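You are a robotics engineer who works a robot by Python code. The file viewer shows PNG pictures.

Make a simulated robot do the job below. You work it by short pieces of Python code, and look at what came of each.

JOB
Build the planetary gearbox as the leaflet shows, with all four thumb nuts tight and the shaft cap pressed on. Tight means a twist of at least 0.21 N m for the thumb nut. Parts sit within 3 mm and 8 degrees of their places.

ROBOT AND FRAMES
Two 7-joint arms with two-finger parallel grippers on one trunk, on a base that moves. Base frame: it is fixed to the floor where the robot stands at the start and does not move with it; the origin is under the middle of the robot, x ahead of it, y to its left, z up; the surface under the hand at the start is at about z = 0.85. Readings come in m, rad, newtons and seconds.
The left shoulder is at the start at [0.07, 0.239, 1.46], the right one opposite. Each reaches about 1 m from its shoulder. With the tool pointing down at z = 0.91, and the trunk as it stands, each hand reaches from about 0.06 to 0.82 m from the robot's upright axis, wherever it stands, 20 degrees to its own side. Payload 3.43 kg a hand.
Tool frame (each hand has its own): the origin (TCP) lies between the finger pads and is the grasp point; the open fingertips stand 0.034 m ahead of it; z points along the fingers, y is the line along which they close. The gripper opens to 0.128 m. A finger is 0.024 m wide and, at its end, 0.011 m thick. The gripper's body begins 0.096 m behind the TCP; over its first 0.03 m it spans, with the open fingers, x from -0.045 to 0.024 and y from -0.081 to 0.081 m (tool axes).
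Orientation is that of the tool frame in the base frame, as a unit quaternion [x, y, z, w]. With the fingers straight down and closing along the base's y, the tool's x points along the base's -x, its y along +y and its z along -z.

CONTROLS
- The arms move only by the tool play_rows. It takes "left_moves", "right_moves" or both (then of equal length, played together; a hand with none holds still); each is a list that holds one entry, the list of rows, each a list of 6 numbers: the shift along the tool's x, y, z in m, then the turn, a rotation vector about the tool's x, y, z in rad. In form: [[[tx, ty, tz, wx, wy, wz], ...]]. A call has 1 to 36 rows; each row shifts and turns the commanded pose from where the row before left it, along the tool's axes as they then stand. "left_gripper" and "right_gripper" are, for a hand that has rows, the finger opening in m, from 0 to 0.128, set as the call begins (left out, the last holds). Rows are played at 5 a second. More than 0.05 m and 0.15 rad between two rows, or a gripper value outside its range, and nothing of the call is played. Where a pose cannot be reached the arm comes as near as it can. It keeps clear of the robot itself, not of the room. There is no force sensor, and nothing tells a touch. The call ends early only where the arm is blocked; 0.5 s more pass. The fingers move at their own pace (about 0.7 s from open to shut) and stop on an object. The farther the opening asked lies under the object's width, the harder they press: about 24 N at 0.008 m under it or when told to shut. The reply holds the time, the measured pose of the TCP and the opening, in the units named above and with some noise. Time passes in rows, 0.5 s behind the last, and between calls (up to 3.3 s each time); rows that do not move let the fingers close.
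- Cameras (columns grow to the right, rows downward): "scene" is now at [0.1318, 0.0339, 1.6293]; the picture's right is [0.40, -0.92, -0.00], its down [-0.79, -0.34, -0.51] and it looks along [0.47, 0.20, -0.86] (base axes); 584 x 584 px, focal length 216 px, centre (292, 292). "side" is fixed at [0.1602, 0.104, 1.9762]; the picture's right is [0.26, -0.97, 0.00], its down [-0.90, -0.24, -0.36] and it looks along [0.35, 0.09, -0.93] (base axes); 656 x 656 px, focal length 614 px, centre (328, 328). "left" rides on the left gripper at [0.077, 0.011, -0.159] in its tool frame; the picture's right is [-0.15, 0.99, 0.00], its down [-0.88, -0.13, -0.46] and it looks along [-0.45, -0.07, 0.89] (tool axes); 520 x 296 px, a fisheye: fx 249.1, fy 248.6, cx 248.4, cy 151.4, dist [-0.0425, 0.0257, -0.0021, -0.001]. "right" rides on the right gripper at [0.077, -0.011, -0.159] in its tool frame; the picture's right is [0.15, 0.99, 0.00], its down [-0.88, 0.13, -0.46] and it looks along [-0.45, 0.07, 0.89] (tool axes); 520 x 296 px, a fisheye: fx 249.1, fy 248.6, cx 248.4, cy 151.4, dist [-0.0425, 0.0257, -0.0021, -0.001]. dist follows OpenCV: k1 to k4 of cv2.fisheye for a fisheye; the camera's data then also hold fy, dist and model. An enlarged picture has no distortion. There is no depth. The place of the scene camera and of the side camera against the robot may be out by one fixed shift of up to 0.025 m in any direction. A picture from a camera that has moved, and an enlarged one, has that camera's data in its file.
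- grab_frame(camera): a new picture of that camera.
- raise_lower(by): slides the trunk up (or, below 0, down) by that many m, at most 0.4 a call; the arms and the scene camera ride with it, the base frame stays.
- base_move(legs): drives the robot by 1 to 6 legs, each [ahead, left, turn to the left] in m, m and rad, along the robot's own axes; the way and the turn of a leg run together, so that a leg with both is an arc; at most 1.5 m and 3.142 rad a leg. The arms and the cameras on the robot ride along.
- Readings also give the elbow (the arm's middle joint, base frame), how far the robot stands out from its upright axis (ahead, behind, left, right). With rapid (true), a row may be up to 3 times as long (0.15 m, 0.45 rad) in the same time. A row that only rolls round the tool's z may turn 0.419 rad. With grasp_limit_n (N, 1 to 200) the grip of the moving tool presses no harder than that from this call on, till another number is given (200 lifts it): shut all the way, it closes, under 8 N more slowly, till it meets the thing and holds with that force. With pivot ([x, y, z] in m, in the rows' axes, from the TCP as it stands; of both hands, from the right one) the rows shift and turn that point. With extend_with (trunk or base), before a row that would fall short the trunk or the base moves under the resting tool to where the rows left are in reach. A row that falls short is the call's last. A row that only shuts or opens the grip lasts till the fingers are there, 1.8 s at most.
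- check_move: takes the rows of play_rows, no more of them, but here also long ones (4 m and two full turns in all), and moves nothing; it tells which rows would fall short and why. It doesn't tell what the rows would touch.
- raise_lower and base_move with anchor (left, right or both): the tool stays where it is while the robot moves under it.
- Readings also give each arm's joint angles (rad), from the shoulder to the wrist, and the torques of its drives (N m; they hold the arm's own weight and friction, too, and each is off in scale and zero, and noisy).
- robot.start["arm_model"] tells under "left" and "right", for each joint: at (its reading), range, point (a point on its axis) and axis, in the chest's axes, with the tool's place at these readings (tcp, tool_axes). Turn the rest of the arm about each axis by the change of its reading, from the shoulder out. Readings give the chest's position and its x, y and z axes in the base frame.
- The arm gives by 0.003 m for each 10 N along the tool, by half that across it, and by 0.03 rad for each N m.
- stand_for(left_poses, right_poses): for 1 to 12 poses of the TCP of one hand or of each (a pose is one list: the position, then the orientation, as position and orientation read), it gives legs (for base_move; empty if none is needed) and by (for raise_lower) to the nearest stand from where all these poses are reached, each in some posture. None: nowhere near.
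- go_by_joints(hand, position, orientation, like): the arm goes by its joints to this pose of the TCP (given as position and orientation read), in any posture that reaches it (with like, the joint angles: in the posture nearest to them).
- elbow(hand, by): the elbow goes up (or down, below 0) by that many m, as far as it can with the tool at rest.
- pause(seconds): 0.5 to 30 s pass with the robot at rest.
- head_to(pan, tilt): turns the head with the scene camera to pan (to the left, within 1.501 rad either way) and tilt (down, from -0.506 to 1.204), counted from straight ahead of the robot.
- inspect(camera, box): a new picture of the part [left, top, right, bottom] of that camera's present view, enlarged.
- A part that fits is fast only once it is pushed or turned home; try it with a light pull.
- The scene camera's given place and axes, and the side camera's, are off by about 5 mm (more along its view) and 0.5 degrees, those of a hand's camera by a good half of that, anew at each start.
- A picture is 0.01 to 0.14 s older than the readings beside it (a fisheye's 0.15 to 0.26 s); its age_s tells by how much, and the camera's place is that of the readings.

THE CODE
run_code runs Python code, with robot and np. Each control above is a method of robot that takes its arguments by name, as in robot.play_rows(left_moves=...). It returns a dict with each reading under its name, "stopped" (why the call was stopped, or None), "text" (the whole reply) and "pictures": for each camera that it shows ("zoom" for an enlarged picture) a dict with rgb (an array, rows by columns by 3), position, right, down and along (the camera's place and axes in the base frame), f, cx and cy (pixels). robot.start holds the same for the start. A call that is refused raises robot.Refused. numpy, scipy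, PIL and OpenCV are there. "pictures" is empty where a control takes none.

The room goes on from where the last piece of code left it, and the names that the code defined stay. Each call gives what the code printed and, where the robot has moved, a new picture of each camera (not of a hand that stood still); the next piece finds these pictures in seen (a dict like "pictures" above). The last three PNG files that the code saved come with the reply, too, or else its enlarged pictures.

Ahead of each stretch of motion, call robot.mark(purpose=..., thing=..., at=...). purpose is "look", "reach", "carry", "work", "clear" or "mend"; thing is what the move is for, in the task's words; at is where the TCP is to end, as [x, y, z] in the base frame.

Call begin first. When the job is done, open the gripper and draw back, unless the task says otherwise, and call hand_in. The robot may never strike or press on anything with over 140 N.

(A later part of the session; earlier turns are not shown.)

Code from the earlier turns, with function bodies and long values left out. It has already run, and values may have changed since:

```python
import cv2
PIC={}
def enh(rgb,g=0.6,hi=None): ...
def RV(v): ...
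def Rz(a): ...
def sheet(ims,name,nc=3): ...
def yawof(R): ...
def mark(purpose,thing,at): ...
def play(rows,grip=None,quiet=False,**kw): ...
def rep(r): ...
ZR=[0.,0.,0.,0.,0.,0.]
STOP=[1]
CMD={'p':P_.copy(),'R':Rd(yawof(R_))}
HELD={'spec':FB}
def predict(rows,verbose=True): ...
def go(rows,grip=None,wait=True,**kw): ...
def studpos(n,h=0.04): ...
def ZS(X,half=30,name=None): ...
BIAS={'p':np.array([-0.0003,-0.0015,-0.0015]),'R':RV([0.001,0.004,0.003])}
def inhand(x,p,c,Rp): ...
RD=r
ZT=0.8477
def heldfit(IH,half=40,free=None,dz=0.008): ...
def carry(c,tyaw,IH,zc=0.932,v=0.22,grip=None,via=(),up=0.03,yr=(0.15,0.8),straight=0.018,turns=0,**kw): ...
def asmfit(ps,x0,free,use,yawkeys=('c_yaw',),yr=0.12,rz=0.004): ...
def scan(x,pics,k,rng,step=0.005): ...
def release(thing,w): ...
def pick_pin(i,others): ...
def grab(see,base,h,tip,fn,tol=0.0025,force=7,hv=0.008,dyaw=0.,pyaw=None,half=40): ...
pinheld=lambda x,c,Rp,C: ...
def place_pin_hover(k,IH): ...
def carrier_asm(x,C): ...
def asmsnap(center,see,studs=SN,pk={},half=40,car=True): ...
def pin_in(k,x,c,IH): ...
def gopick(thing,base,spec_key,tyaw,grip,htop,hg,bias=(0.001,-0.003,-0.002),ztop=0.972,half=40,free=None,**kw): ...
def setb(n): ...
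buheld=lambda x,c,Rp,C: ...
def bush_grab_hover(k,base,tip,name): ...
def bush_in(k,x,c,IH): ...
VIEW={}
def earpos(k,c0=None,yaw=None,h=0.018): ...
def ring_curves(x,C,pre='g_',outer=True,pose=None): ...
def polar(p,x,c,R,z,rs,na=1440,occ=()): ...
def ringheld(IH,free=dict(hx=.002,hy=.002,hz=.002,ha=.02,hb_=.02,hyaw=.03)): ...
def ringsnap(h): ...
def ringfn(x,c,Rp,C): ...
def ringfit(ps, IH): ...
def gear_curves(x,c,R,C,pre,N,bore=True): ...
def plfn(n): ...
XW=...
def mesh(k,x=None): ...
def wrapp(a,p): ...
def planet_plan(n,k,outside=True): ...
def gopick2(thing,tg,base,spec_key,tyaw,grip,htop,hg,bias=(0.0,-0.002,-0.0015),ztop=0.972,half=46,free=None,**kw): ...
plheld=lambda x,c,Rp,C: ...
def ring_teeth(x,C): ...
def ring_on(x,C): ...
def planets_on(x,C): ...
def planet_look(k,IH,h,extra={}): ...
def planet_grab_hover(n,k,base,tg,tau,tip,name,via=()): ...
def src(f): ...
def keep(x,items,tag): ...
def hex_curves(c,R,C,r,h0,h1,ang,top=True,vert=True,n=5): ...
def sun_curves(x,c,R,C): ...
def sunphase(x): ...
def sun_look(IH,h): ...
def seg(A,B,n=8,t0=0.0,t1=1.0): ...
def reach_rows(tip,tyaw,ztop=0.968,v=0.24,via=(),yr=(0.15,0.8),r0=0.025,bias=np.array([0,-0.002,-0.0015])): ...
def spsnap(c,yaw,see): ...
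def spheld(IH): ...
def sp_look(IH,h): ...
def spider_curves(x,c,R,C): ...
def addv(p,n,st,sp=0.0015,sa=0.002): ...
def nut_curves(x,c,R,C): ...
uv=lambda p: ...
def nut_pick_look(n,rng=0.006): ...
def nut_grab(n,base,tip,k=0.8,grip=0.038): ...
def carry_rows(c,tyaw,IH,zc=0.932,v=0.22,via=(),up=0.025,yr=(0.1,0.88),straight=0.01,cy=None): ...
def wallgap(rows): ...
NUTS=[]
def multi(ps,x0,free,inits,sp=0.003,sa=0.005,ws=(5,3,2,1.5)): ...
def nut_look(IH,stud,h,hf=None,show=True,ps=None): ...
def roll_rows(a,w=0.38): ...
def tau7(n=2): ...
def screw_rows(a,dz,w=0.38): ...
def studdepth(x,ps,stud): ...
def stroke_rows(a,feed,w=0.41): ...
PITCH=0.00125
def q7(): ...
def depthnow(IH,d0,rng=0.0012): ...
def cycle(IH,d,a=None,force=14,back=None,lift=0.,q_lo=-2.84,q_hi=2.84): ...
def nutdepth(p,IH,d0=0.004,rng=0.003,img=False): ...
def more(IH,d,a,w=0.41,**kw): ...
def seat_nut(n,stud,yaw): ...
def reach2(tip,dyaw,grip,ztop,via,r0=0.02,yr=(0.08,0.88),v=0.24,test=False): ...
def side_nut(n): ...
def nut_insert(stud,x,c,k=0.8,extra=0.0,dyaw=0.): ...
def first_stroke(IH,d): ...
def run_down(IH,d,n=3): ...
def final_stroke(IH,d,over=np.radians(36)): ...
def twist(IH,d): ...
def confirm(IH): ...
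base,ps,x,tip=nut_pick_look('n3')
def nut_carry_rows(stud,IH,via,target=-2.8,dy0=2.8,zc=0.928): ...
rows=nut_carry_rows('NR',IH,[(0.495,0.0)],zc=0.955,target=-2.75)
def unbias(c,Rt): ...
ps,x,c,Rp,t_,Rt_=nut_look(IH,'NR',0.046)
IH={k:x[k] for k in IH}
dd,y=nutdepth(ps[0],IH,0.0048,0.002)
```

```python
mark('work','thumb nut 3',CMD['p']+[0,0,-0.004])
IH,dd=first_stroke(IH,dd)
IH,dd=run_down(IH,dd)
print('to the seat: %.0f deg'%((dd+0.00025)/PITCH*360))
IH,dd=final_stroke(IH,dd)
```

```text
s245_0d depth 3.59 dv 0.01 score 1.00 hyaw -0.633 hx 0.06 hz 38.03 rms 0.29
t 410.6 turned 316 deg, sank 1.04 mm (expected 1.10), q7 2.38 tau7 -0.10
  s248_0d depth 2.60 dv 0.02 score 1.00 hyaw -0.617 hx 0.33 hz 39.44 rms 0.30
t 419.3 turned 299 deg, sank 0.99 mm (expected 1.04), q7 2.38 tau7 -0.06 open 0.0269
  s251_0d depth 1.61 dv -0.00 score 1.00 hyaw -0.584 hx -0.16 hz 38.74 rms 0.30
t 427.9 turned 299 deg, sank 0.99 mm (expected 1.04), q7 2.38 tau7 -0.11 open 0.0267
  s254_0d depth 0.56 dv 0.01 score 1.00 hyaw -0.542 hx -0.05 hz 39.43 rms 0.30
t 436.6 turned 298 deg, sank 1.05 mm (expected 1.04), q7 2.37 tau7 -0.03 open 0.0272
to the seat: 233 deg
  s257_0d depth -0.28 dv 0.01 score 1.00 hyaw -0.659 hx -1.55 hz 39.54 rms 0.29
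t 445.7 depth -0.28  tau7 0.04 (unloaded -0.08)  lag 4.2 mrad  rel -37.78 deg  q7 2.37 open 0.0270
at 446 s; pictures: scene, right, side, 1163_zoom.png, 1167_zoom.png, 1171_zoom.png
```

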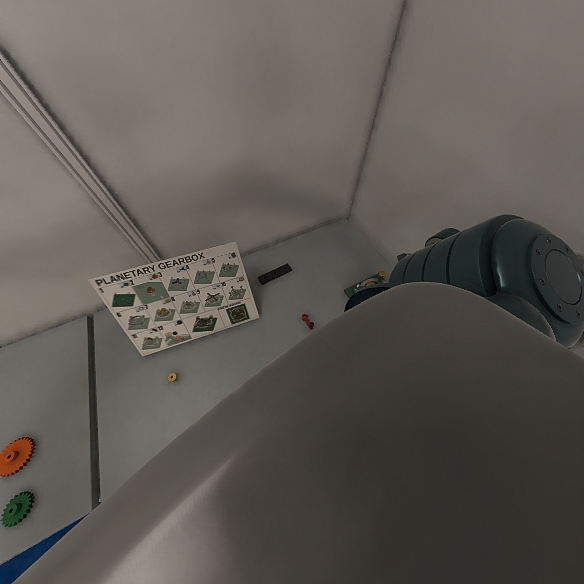

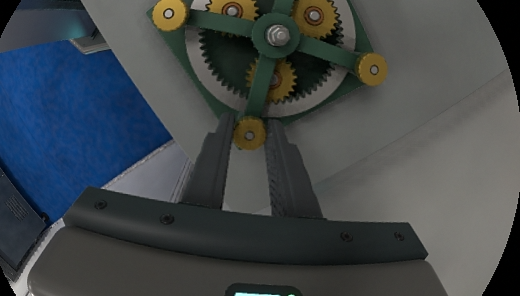

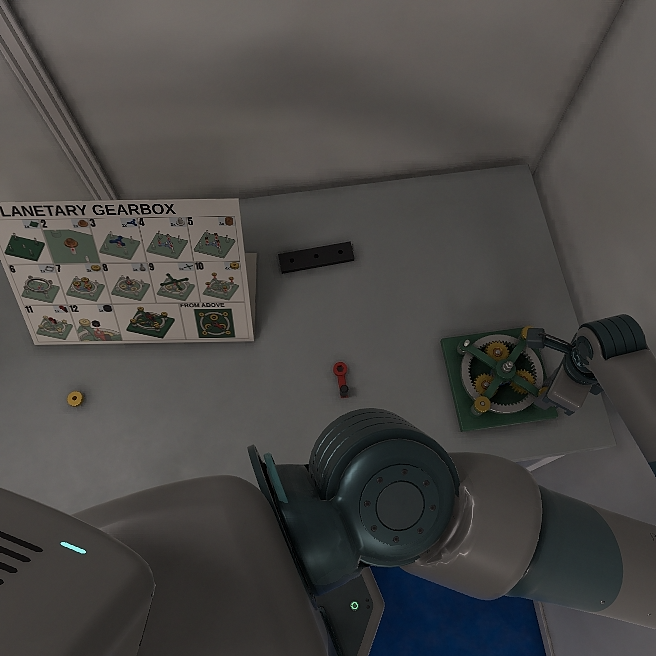

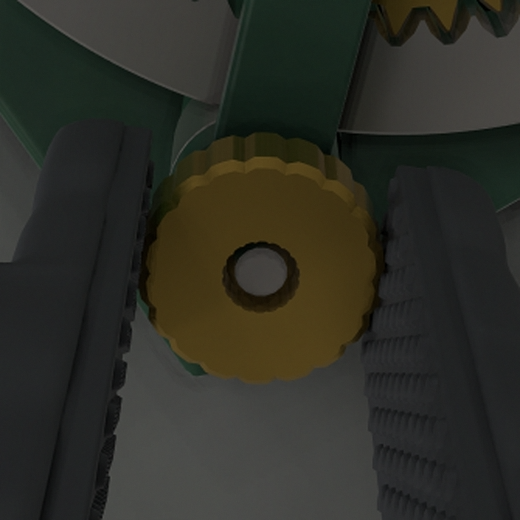

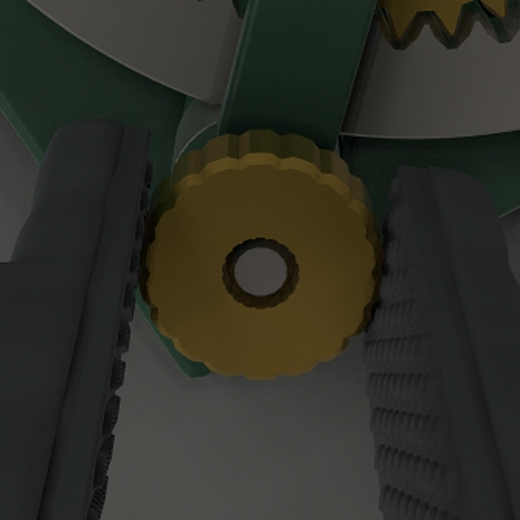

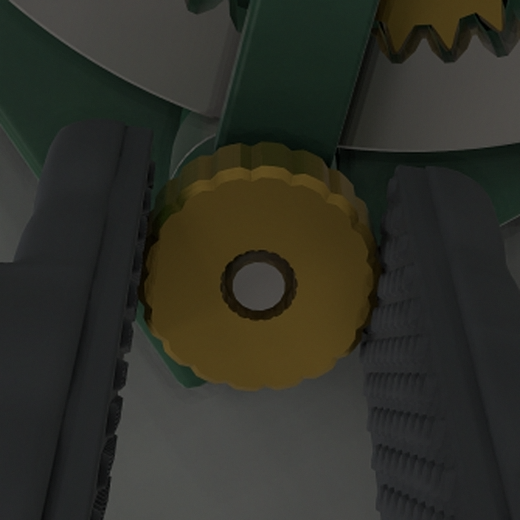

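```python
rep(RD)
IH=confirm(IH)
```

```text
t 445.7 cmd [ 0.3993 -0.3772  0.9475] read-cmd mm [ 3.1 -1.9 -0.6] yaw -129.9 rot mrad [-3. -3.  4.] open 0.0270
   elbow [ 0.078 -0.385  1.29 ] chest z 1.4396 q [2.037, 2.361, -2.389, 1.998, 1.056, -1.299, 2.367] tau [-7.39, -6.97, 8.2, 4.28, 0.29, -0.89, 0.04]
  s259_0d depth -0.26 dv -0.01 score 1.00 hyaw -0.538 hx -2.24 hz 39.67 rms 0.30
t 447.0 depth -0.26  tau7 0.18 (unloaded -0.08)  lag 6.0 mrad  rel -30.85 deg  q7 2.48 open 0.0268
hand turned 7.2 deg, slip 6.9 deg
at 447 s; pictures: scene, right, side, 1175_zoom.png
```

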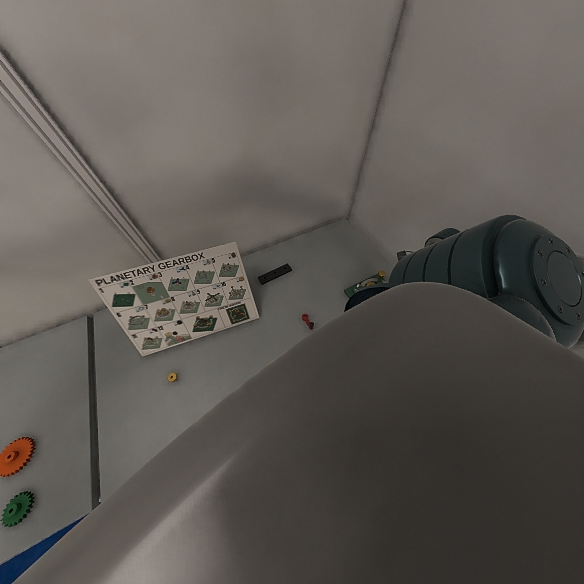

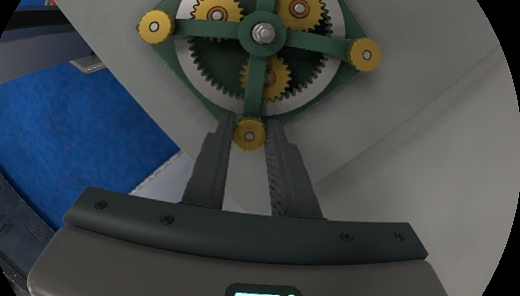

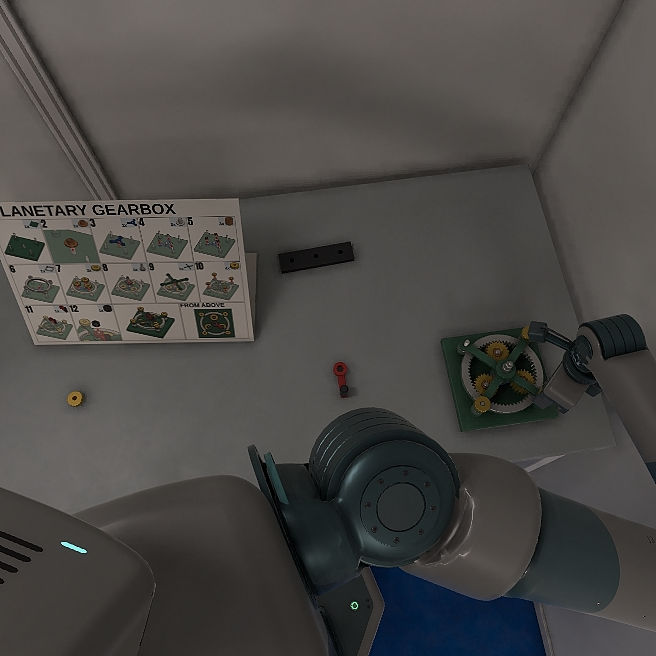

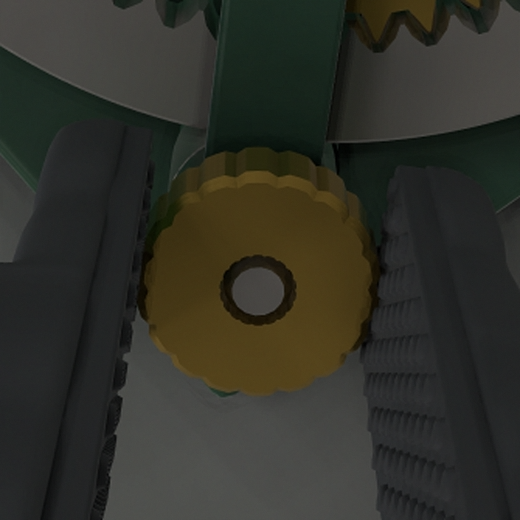

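```python
STOP[0]+=1
ps,x,c,Rp,t_,Rt_=nut_look(IH,'NR',0.042,show=False)
seat_nut('n3','NR',np.arctan2(Rp[1,0],Rp[0,0]))
N4=np.array([XW['n4_u'],XW['n4_v'],ZT])
BIAS['p']=np.array([0.001,-0.0026,-0.0018]); BIAS['R']=RV([0.001,0.002,0.0])
rows=reach2(N4+[0,0,0.027],np.radians(165),None,0.997,[(0.495,0.0)],r0=0.02,test=True)
print([ (j['range']) for j in robot.start['arm_model']['right']['joints']] if 'joints' in robot.start['arm_model']['right'] else robot.start['arm_model']['right'].get('range'))
```

```text
multi [(0.761, 0.3), (0.761, 0.3), (0.76, 0.3), (0.751, 0.8)]
  all: n 2783 rms 0.46 score 0.90 hx=-2.21 hy=0.04 hz=39.63 ha=0.42 hb_=1.94 hyaw=-539.22
s260 tool yaw -136.89 tilt [1.4 7.2] | part - ref mm [-0.17 -0.1  -0.11] part axis [ 6.1 -3. ] part yaw -167.79 | tcp-cmd [ 3.7 -1.8 -1.3]
rows 29 elbow min v -0.441 min z 1.285 end [0.597 0.185 1.331] q [ 1.35 -0.17 -2.15  1.4   1.41 -1.01  1.44]
every row is in reach 0.1008778526611423
[[-1.15192, 2.96706], [-0.40143, 2.56563], [-2.56563, 2.56563], [0.03491, 2.51327], [-2.86234, 2.86234], [-2.00713, 2.00713], [-3.00197, 3.00197]]
at 447 s; pictures: scene, side, 1181_zoom.png, 1182_zoom.png, 1183_zoom.png
```

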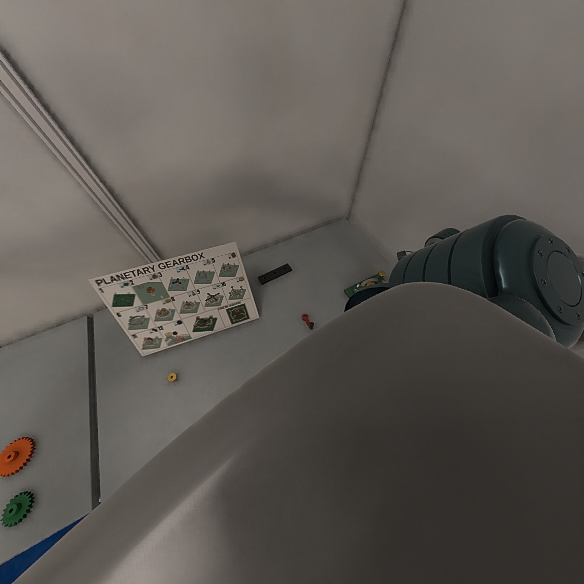

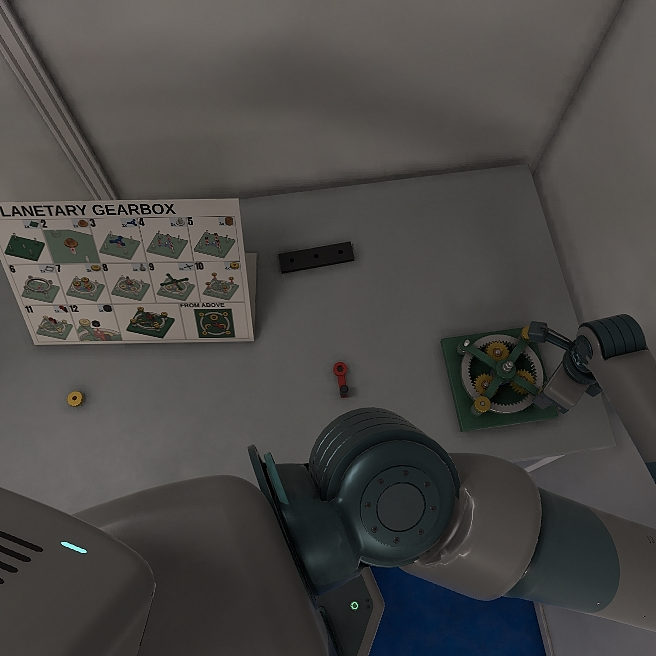

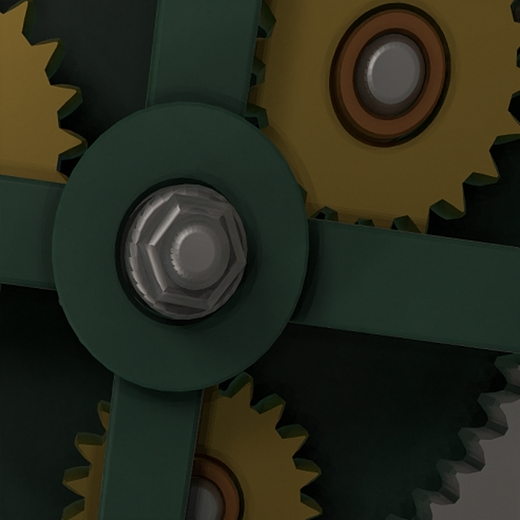

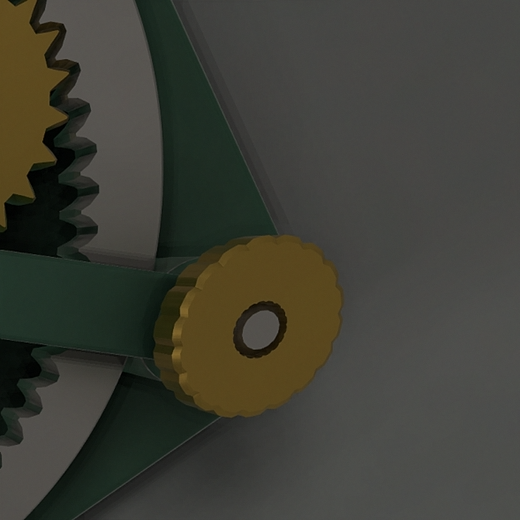

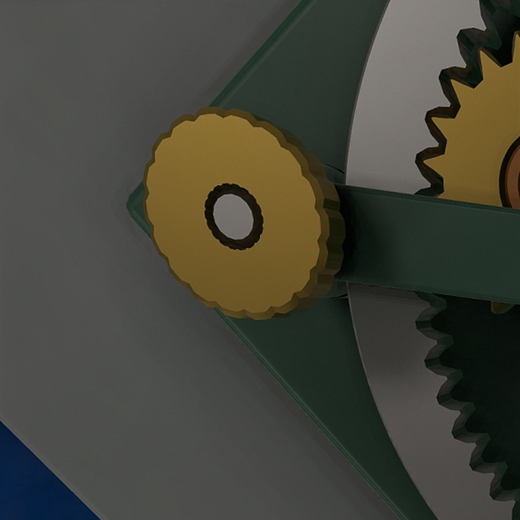

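```python
r=release('thumb nut 3',0.040)
mark('reach','thumb nut 4',N4+[0,0,0.039])
r=go(rows)
base,ps,x,tip=nut_pick_look('n4')
sheet([side_nut(n) for n in NUTS],'c.png')
```

```text
rows 29 elbow min v -0.442 min z 1.202 end [0.559 0.127 1.202] q [ 0.98 -0.05 -1.62  1.4   0.98 -1.46  1.26]
t 455.6 cmd [0.5287 0.4621 0.9105] read-cmd mm [ 1.9 -2.1 -0.3] yaw 27.9 rot mrad [ 0. -4.  2.] open 0.0397
   elbow [0.603 0.162 1.299] chest z 1.4383 q [1.267, -0.105, -2.016, 1.433, 1.292, -1.136, 1.442] tau [23.62, -2.94, 9.58, 2.07, 0.05, -0.07, -0.05]
fit n 167 rms 0.31 score 0.96 cam [-0.6, 0.2, 1.1, 0.5, -1.4, 0.1] n4_yaw=17.53
tip - part [-0.3795  0.3498 28.2238] tilt [1.476  0.5897]
n1 side view: angle minus recorded -0.16 deg score 0.91 [-0.3, 0.3, 1.4]
n2 side view: angle minus recorded -0.18 deg score 0.93 [-0.2, 0.2, 1.3]
n3 side view: angle minus recorded 0.36 deg score 0.92 [-0.2, 0.1, 1.1]
at 456 s; pictures: scene, right, side, a.png, c.png
```

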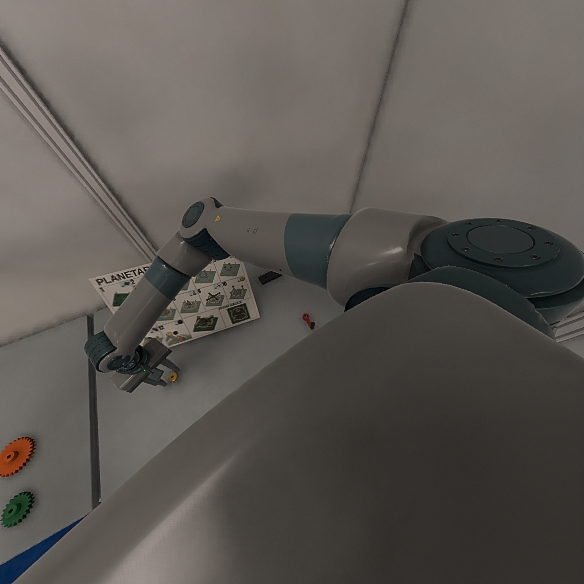

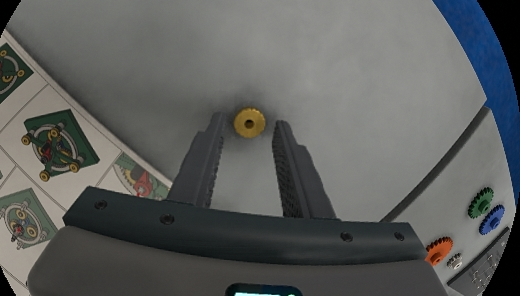

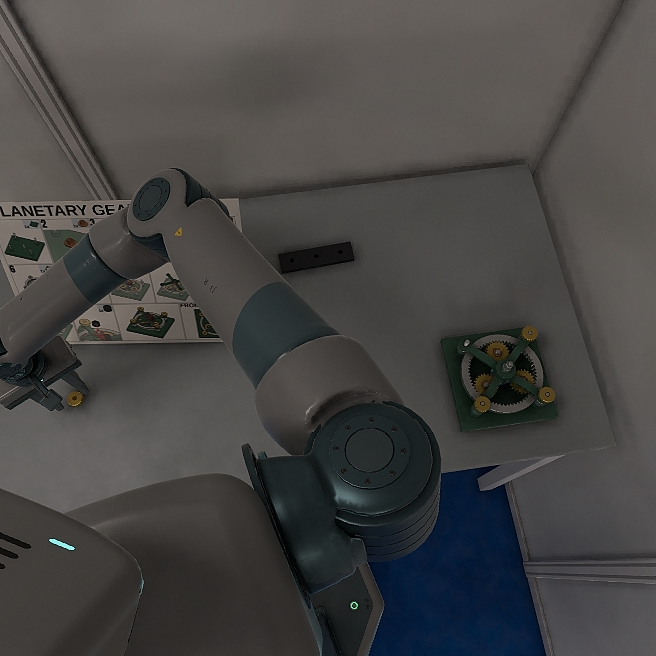

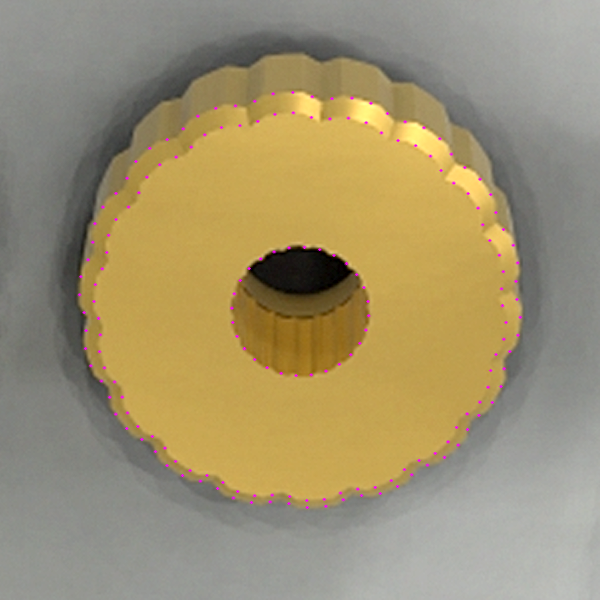

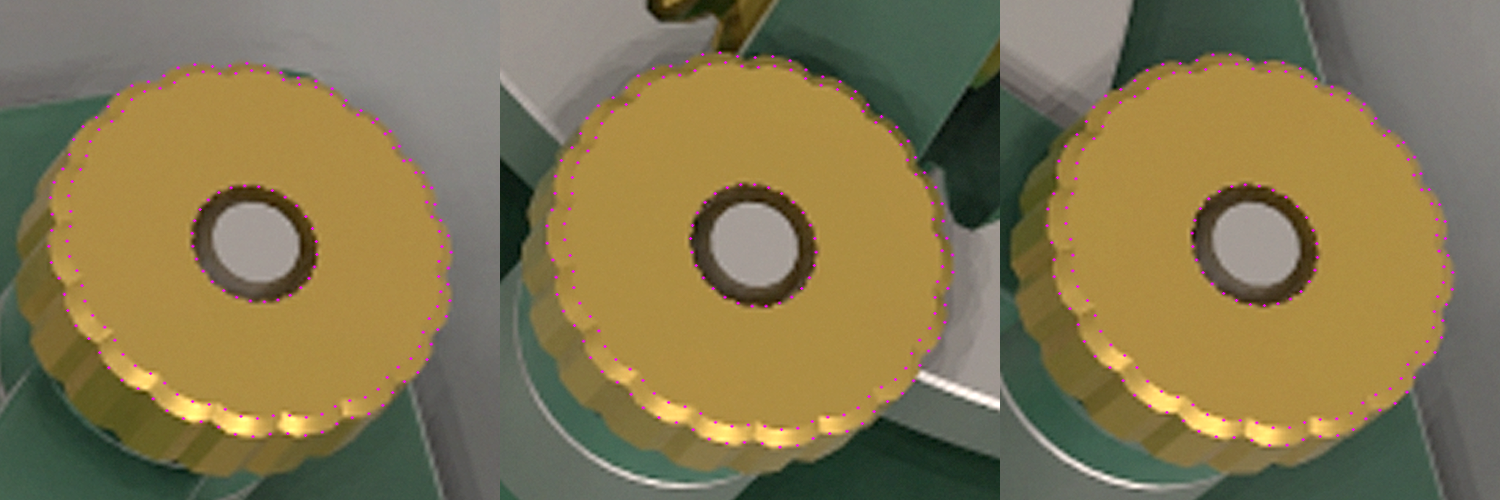

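```python
IH=nut_grab('n4',base,tip-np.array([0,0,0.0008]),k=0.7,grip=None)
BIAS['p']=np.array([0.001,-0.0022,-0.002]); BIAS['R']=RV([0.001,0.0,0.0])
rows=nut_carry_rows('FL',IH,[(0.505,0.15)],zc=0.928,target=-2.75)
mark('carry','thumb nut 4',studpos('FL',0.0464)+[0,0,IH['hz']])
r=go(rows,grasp_limit_n=14)
ps,x,c,Rp,t_,Rt_=nut_look(IH,'FL',0.063)
```

```text
rows 3 elbow min v 0.164 min z 1.284 end [0.594 0.166 1.284] q [ 1.23 -0.11 -2.03  1.38  1.28 -1.11  1.42]
t 457.1 cmd [0.5289 0.4618 0.8879] read-cmd mm [-0.5 -0.8  0.2] yaw 27.9 rot mrad [ 0. -4.  2.] open 0.0397
   elbow [0.595 0.169 1.286] chest z 1.4404 q [1.23, -0.122, -2.042, 1.377, 1.279, -1.105, 1.422] tau [23.35, -2.95, 9.13, 2.54, -0.09, 0.01, -0.05]
fit n 172 rms 0.30 score 0.99 cam [-1.6, 1.9, -0.7, 0.2, -0.5, 0.2] n4_yaw=18.18
tip - part [-1.6671  2.1255  4.9706] tilt [1.1557 1.4693]
Traceback (most recent call last):
  File "code162", line 1, in <module>
    IH=nut_grab('n4',base,tip-np.array([0,0,0.0008]),k=0.7,grip=None)
  File "code124", line 10, in nut_grab
    base,ps,x,tip=nut_pick_look(n,0.003); assert np.linalg.norm((tip-base)[:2])<0.002 and 0.003<(tip-base)[2]<0.0065
                                                 ^^^^^^^^^^^^^^^^^^^^^^^^^^^^^^^^^^^^^^^^^^^^^^^^^^^^^^^^^^^^^^^^^^^
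AssertionError
at 457 s; pictures: scene, right, side, a.png
```

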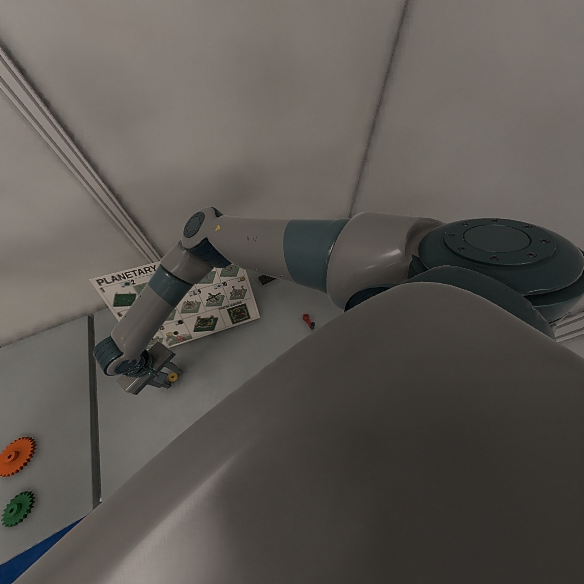

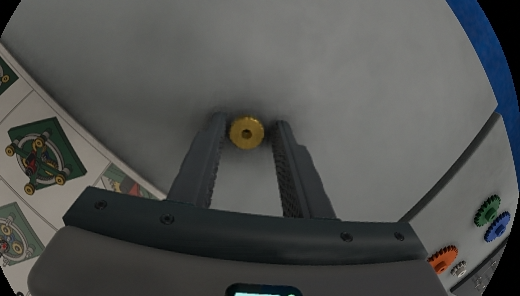

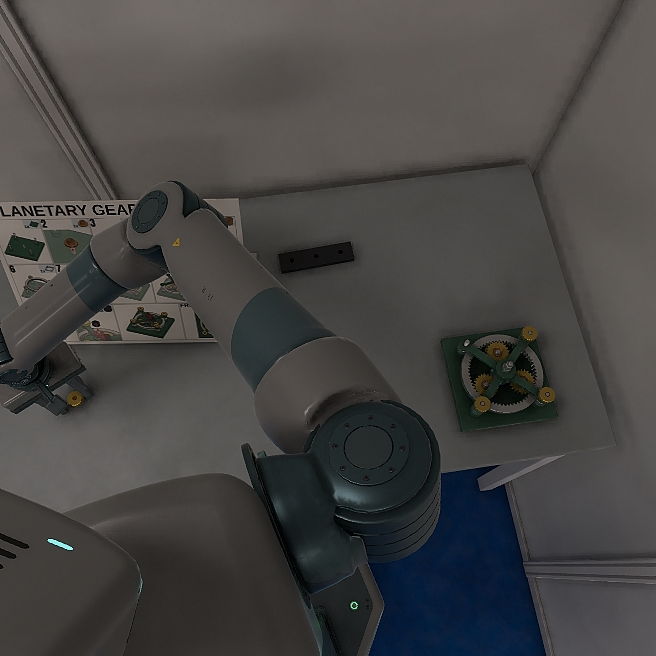

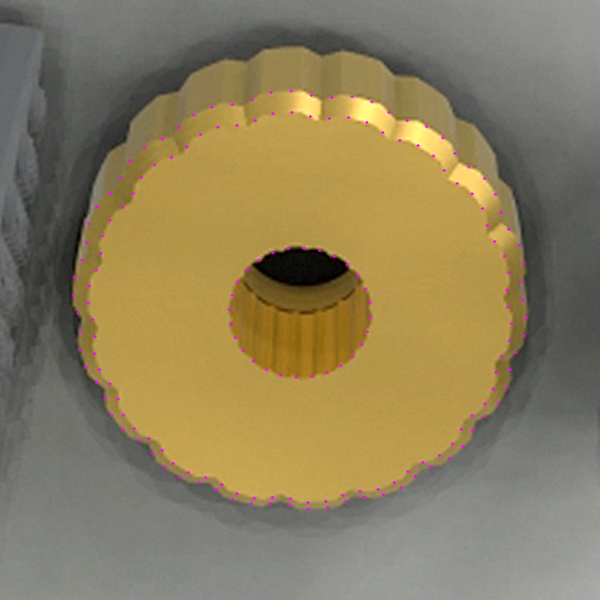

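```python
base,ps,x,tip=nut_pick_look('n4',0.003)
IH=inhand(x,ps[0],base,Rz(x['n4_yaw'])); print(IH); IH['hy']=0.; HELD['fn']=nut_curves
r=play([ZR],grip=0.0,grasp_limit_n=7)
IH,b=heldfit(IH,half=36,free=dict(hx=.002,hy=.002,hz=.0007,ha=.005,hb_=.006,hyaw=.06),dz=0.012); sheet([b],'b.png'); assert 0.026<RD['right_opening']<0.029 and abs(IH['hx'])<0.0016
BIAS['p']=np.array([0.001,-0.0022,-0.002]); BIAS['R']=RV([0.001,0.0,0.0])
rows=nut_carry_rows('FL',IH,[(0.505,0.15)],zc=0.928,target=-2.75)
mark('carry','thumb nut 4',studpos('FL',0.0464)+[0,0,IH['hz']])
r=go(rows,grasp_limit_n=14)
ps,x,c,Rp,t_,Rt_=nut_look(IH,'FL',0.063)
```

```text
fit n 171 rms 0.29 score 0.99 cam [-0.1, 0.0, -0.1, -0.4, -1.2, 0.0] n4_yaw=18.63
tip - part [-1.6444  2.1266  4.9352] tilt [0.6152 0.7778]
{'hx': np.float64(-0.00045848859346415033), 'hy': np.float64(-0.0026536787821571195), 'hz': np.float64(0.03893260079585016), 'ha': np.float64(0.0009078841001581646), 'hb_': np.float64(-0.0003989990509137477), 'hyaw': np.float64(-0.46892472609946895)}
t 458.3 cmd [0.5289 0.4618 0.8879] read-cmd mm [-0.5 -0.5  0.1] yaw 27.9 rot mrad [-0. -0. -0.] open 0.0277
   elbow [0.59  0.17  1.285] chest z 1.4404 q [1.229, -0.124, -2.04, 1.372, 1.283, -1.107, 1.417] tau [22.11, -3.63, 9.44, 1.83, 0.04, -0.04, -0.13]
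n 163 rms 0.31 hx=-0.56(0.14) hy=-0.02(0.05) hz=38.72(0.22) ha=-0.82(3.54) hb_=-0.53(3.95) hyaw=-472.01(2.88)
score 0.98
rows 28 elbow min v -0.434 min z 1.291 end [ 0.294 -0.433  1.402] q [ 1.81  1.75 -2.52  2.11  1.11 -1.   -2.75]
dyaw 173.72674222064492 every row is in reach wall 0.21670242439338683
rows 28 elbow min v -0.434 min z 1.291 end [ 0.294 -0.433  1.402] q [ 1.81  1.75 -2.52  2.11  1.11 -1.   -2.75]
t 465.7 cmd [ 0.5163 -0.2616  0.9689] read-cmd mm [ 2.7 -0.5 -1. ] yaw -158.3 rot mrad [-2. -2.  4.] open 0.0269
   elbow [ 0.321 -0.433  1.427] chest z 1.4402 q [1.368, 1.677, -2.161, 2.107, 1.108, -0.895, -2.677] tau [4.52, 5.97, 7.84, 2.64, -0.02, -0.02, -0.05]
  multi [(0.768, -0.2), (0.768, -0.2), (0.767, -0.2), (0.761, 1.1)]
  all: n 1601 rms 0.46 score 0.91 hx=-0.75 hy=-0.00 hz=38.88 ha=-1.95 hb_=-6.23 hyaw=-472.27
s268 tool yaw -158.05 tilt [-0.9 -3.1] | part - ref mm [ 1.45  0.49 21.07] part axis [1.9 5. ] part yaw 174.89 | tcp-cmd [ 2.5 -1.5 -2.4]
at 466 s; pictures: scene, right, side, b.png, a.png
```

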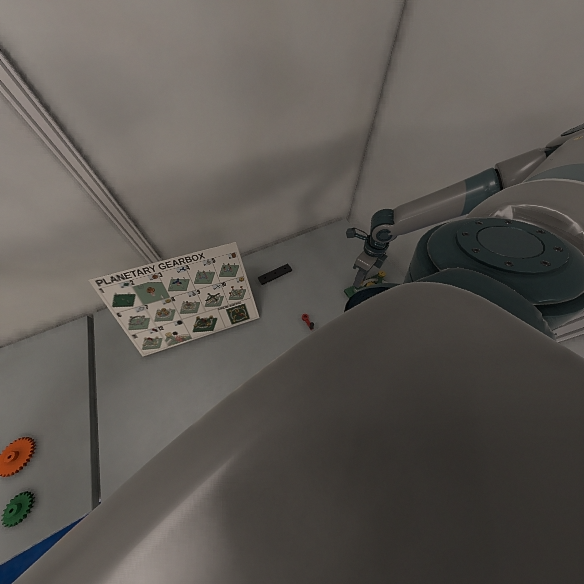

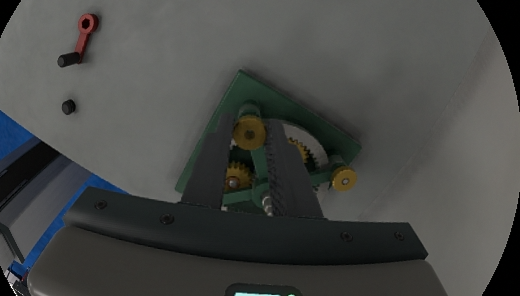

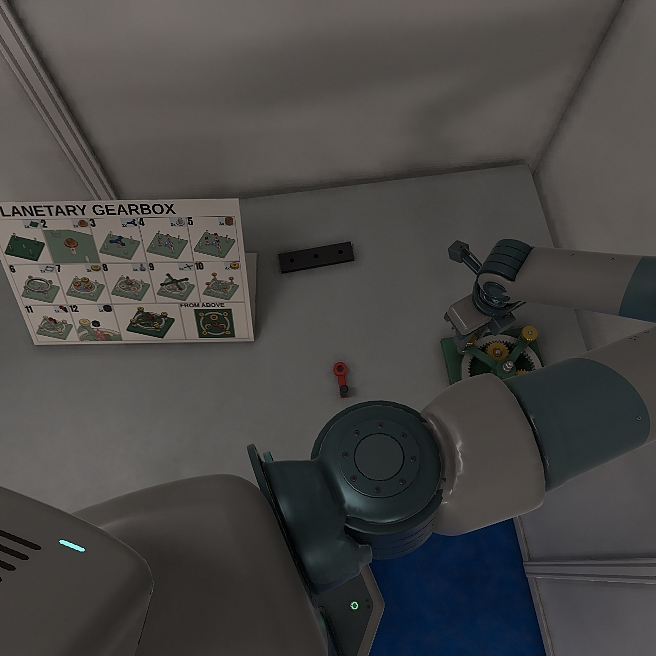

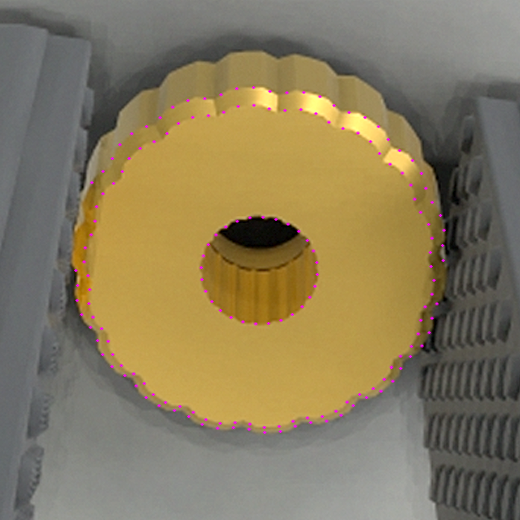

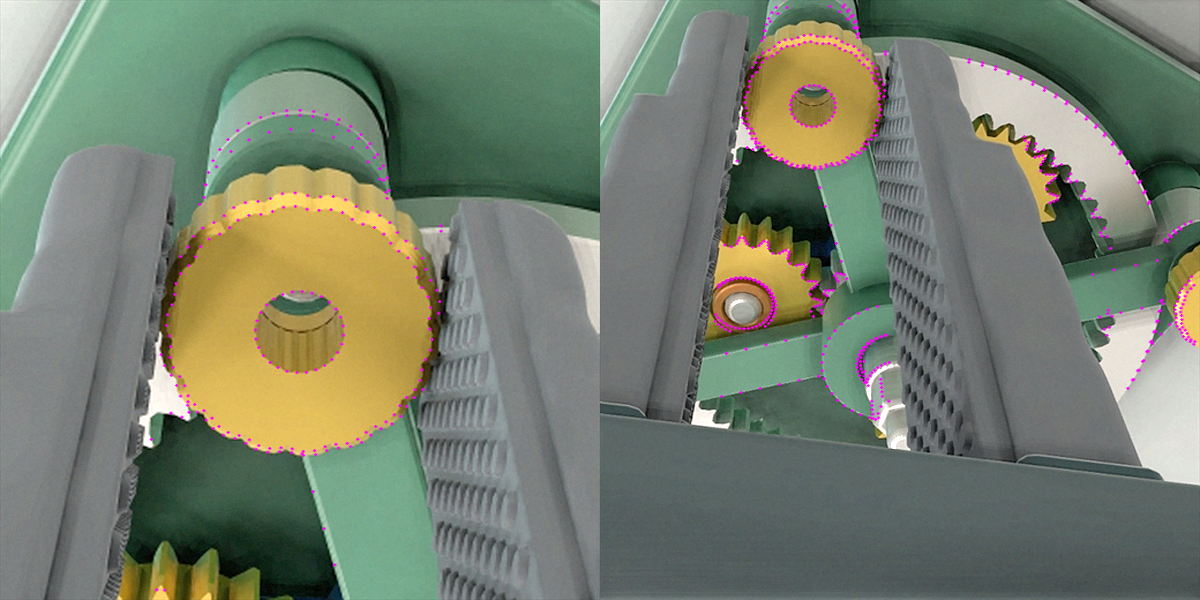

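```python
vv=keep(x,[('crank',[0.495,-0.033,ZT+0.012],36),('cap',[0.3982,-0.040,ZT+0.007],16)],'g')
IH={k:x[k] for k in IH}
nut_insert('FL',x,unbias(c,Rt_),k=0.72,extra=0.0004,dyaw=0.12)
ps,x,c,Rp,t_,Rt_=nut_look(IH,'FL',0.046); IH={k:x[k] for k in IH}; dd,y=nutdepth(ps[0],IH,0.0048,0.002)
```

```text
move [ -1.3767  -0.4899 -17.9682]
rows 9 elbow min v -0.433 min z 1.422 end [ 0.336 -0.43   1.422] q [ 1.34  1.64 -2.19  2.08  1.08 -0.84 -2.76]
t 468.3 cmd [ 0.5149 -0.2621  0.951 ] read-cmd mm [ 0.4 -0.5 -0.1] yaw -151.5 rot mrad [-2. -0.  3.] open 0.0269
   elbow [ 0.335 -0.428  1.423] chest z 1.44 q [1.326, 1.644, -2.173, 2.073, 1.087, -0.843, -2.77] tau [4.52, 5.55, 6.88, 2.73, -0.03, 0.47, -0.08]
  multi [(0.774, 0.9), (0.772, 0.8), (0.769, 1.3), (0.759, 1.1)]
  all: n 1227 rms 0.45 score 0.91 hx=-0.92 hy=0.01 hz=39.23 ha=-1.90 hb_=-3.56 hyaw=-465.52
s270 tool yaw -151.43 tilt [-0.7  1.9] | part - ref mm [-0.21 -1.14  4.27] part axis [4.1 4.1] part yaw -178.11 | tcp-cmd [ 2.5 -2.5 -0.9]
  s270_0 depth 4.75 dv 0.02 score 0.88 hyaw -0.466 hx -0.88 hz 39.24 rms 0.31
at 468 s; pictures: scene, right, side, a.png
```

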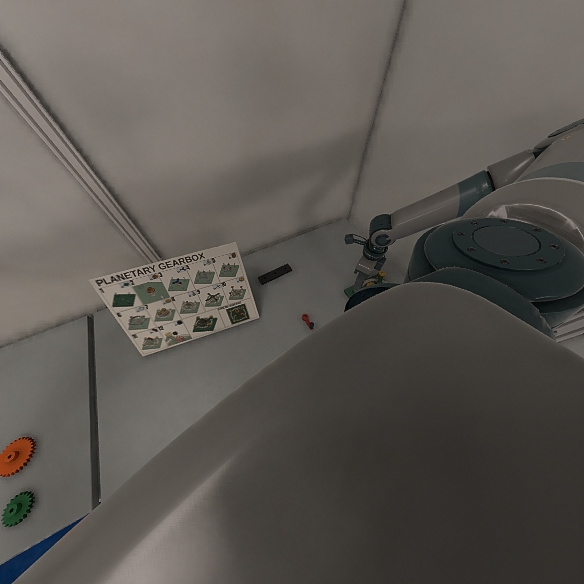

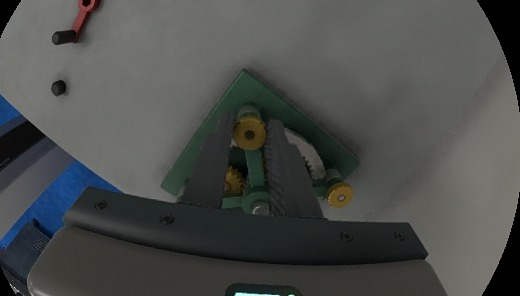

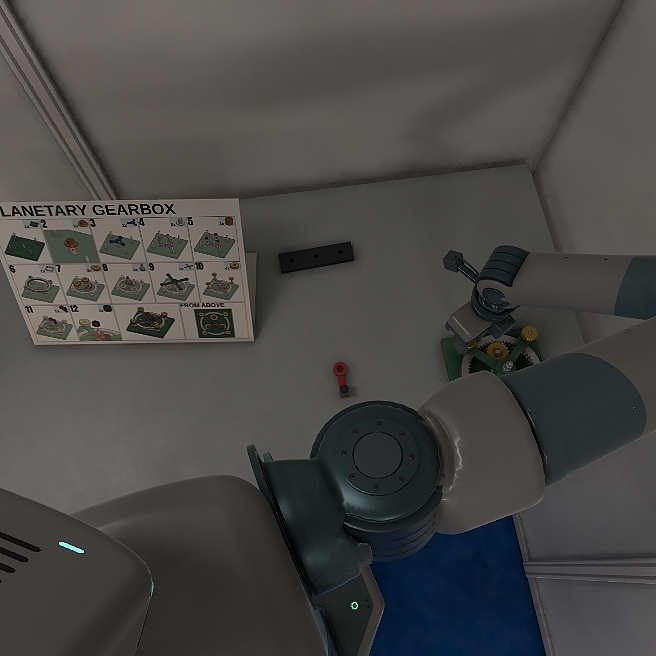

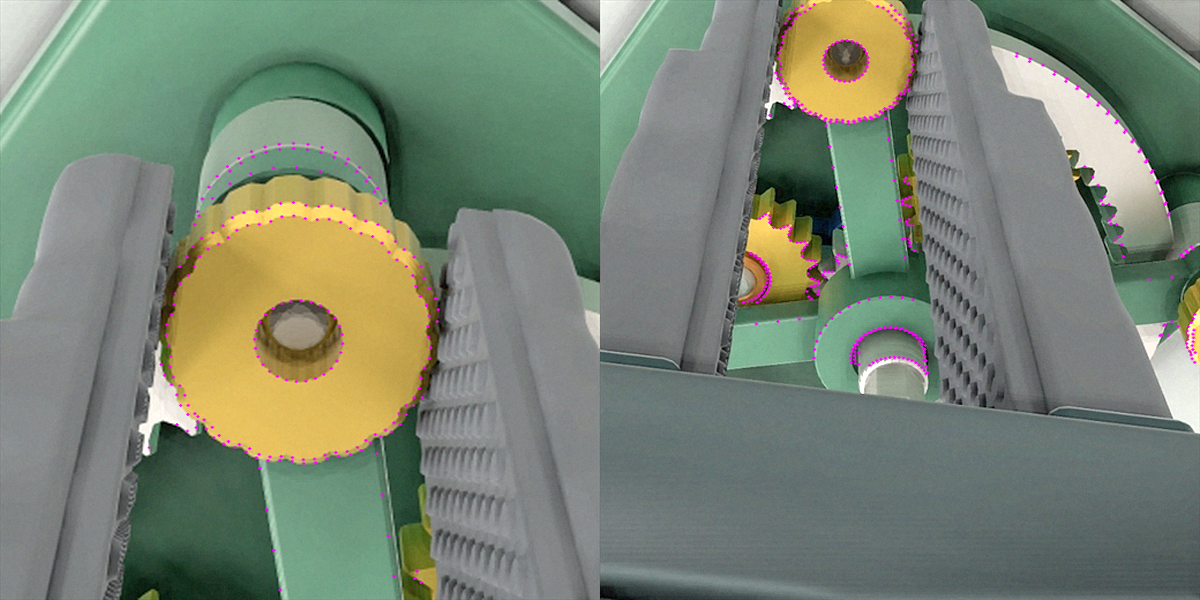

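```python
def final_stroke(IH,d,over=np.radians(36)):
    a=(d+0.00025)/PITCH*2*np.pi; slow=[0.145,0.13,0.11,0.1,0.1,0.09,0.07,0.05,0.04,0.03,0.03]; fast=a+over-sum(slow)
    lift=float(np.clip(0.0386-IH['hz'],0,0.0015)); b=min(a+over+max(0,q7()-2.6),q7()+2.84)
    r=play([ZR]+stroke_rows(-b,-lift),grip=0.037,quiet=True,grasp_limit_n=200); assert r['stopped'] is None
    n=int(np.ceil((fast-0.145)/0.41)); rows=[ZR,ZR,[0,0,(d+0.00025)*0.7,0,0,0.145]]+[[0,0,0,0,0,(fast-0.145)/n]]*n+[[0,0,0,0,0,s] for s in slow]
    r=play(rows,grip=0.0,quiet=True); assert r['stopped'] is None
    return twist(IH,-0.00025)
mark('work','thumb nut 4',CMD['p']+[0,0,-0.004])
IH,dd=first_stroke(IH,dd)
IH,dd=run_down(IH,dd)
print('to the seat: %.0f deg'%((dd+0.00025)/PITCH*360))
IH,dd=final_stroke(IH,dd)
IH=confirm(IH); rep(RD)
```

```text
s272_0d depth 3.62 dv 0.02 score 1.00 hyaw -0.460 hx -0.76 hz 38.98 rms 0.30
t 471.9 turned 321 deg, sank 1.13 mm (expected 1.12), q7 2.84 tau7 -0.02
  s275_0d depth 2.53 dv 0.02 score 1.00 hyaw -0.546 hx -1.73 hz 39.79 rms 0.30
t 481.3 turned 325 deg, sank 1.09 mm (expected 1.13), q7 2.84 tau7 -0.01 open 0.0270
  s278_0d depth 1.37 dv 0.01 score 1.00 hyaw -0.628 hx -1.23 hz 39.46 rms 0.27
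t 490.2 turned 324 deg, sank 1.16 mm (expected 1.13), q7 2.83 tau7 0.00 open 0.0273
  s281_0d depth 0.27 dv 0.00 score 1.00 hyaw -0.710 hx -0.76 hz 39.44 rms 0.28
t 499.3 turned 325 deg, sank 1.10 mm (expected 1.13), q7 2.83 tau7 -0.06 open 0.0273
to the seat: 149 deg
  s284_0d depth -0.28 dv -0.01 score 1.00 hyaw -0.626 hx -0.74 hz 39.12 rms 0.30
t 507.2 depth -0.28  tau7 0.15 (unloaded -0.08)  lag 10.9 mrad  rel -35.85 deg  q7 2.60 open 0.0269
  s286_0d depth -0.29 dv -0.01 score 1.00 hyaw -0.507 hx -0.98 hz 39.25 rms 0.28
t 508.3 depth -0.29  tau7 0.09 (unloaded -0.08)  lag 10.6 mrad  rel -29.05 deg  q7 2.73 open 0.0269
hand turned 7.2 deg, slip 6.8 deg
t 508.3 cmd [ 0.5149 -0.2621  0.9478] read-cmd mm [ 2.2 -0.1 -1.4] yaw -105.2 rot mrad [ 0.  4. 11.] open 0.0269
   elbow [ 0.351 -0.424  1.43 ] chest z 1.4325 q [0.593, 1.635, -1.477, 2.079, 1.093, -0.796, 2.731] tau [6.05, 19.84, 7.39, 2.1, 0.01, 0.04, 0.09]
at 508 s; pictures: scene, right, side, 1247_zoom.png, 1251_zoom.png, 1254_zoom.png
```

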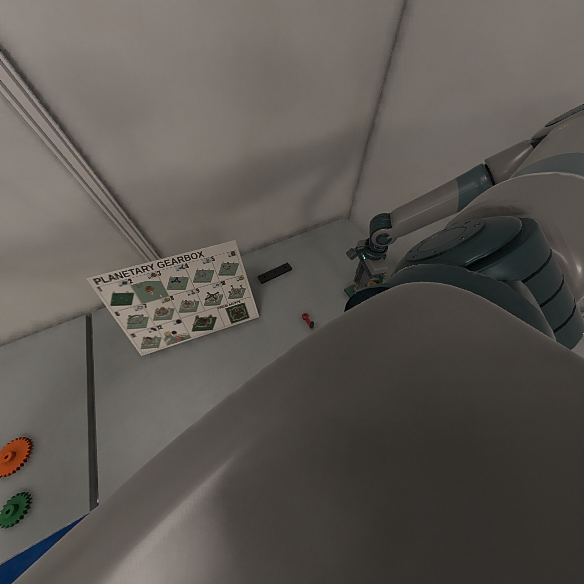

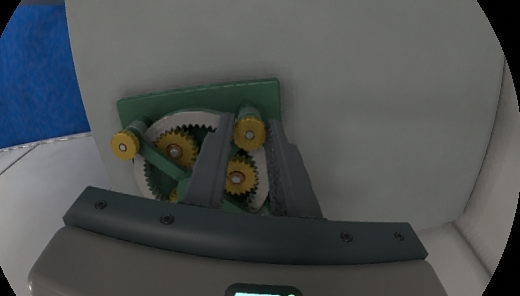

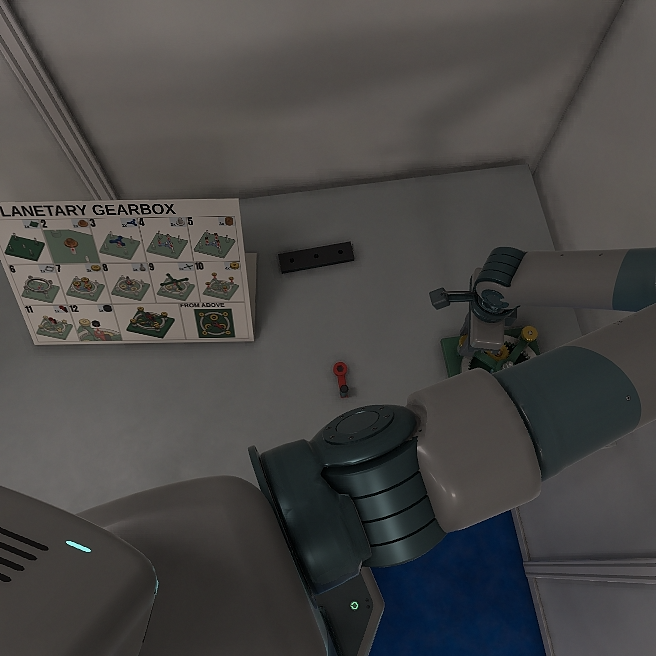

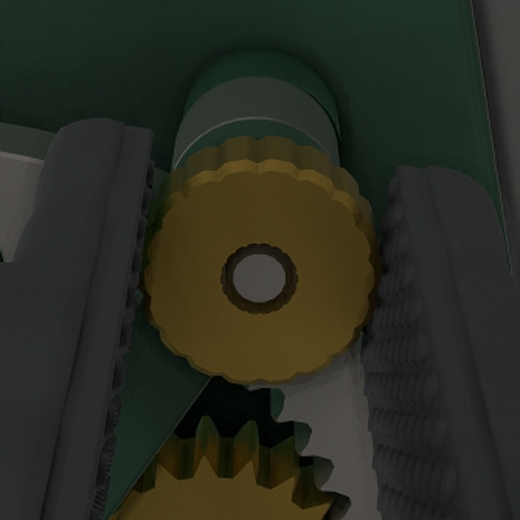

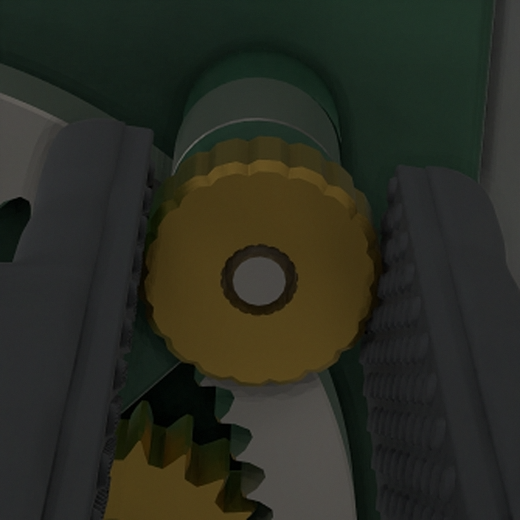

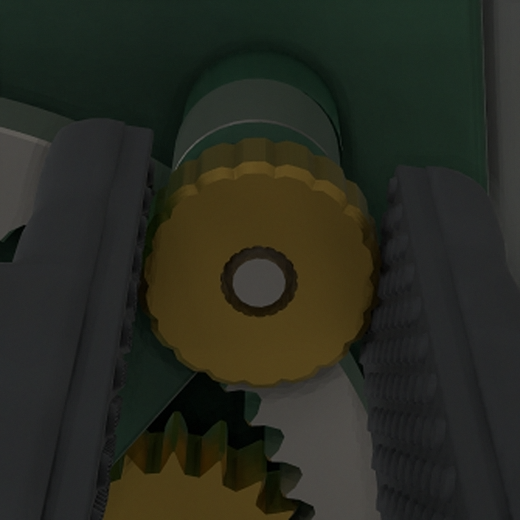

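```python
STOP[0]+=1
ps,x,c,Rp,t_,Rt_=nut_look(IH,'FL',0.042,show=False)
seat_nut('n4','FL',np.arctan2(Rp[1,0],Rp[0,0])); print('cw turn mod 20:',(181.89-np.degrees(XW['n4_yaw']))%20)
vv=keep(x,[('crank',[0.495,-0.033,ZT+0.012],36)],'h') if False else None
pc=ZS([0.495,-0.033,ZT+0.015],24); pk_=ZS([0.3982,-0.040,ZT+0.007],12)
sheet([cv2.resize(enh(p['rgb'],0.7),(500,500),interpolation=cv2.INTER_CUBIC) for p in (pc,VIEW['crank_b'],VIEW['crank_g'],PIC['side0_cap'],VIEW['cap_b'],VIEW['cap_g'])],'a.png')
```

```text
multi [(0.713, -0.9), (0.712, 1.9), (0.709, -0.8), (0.705, -1.0)]
  all: n 1852 rms 0.45 score 0.85 hx=-1.00 hy=0.01 hz=39.26 ha=-3.87 hb_=0.58 hyaw=-507.81
s287 tool yaw -104.64 tilt [-1.7  5.9] | part - ref mm [ 0.48 -1.77 -0.7 ] part axis [2.  2.1] part yaw -133.74 | tcp-cmd [ 2.8 -2.6 -2.7]
cw turn mod 20: 15.626210950806012
at 508 s; pictures: a.png
```

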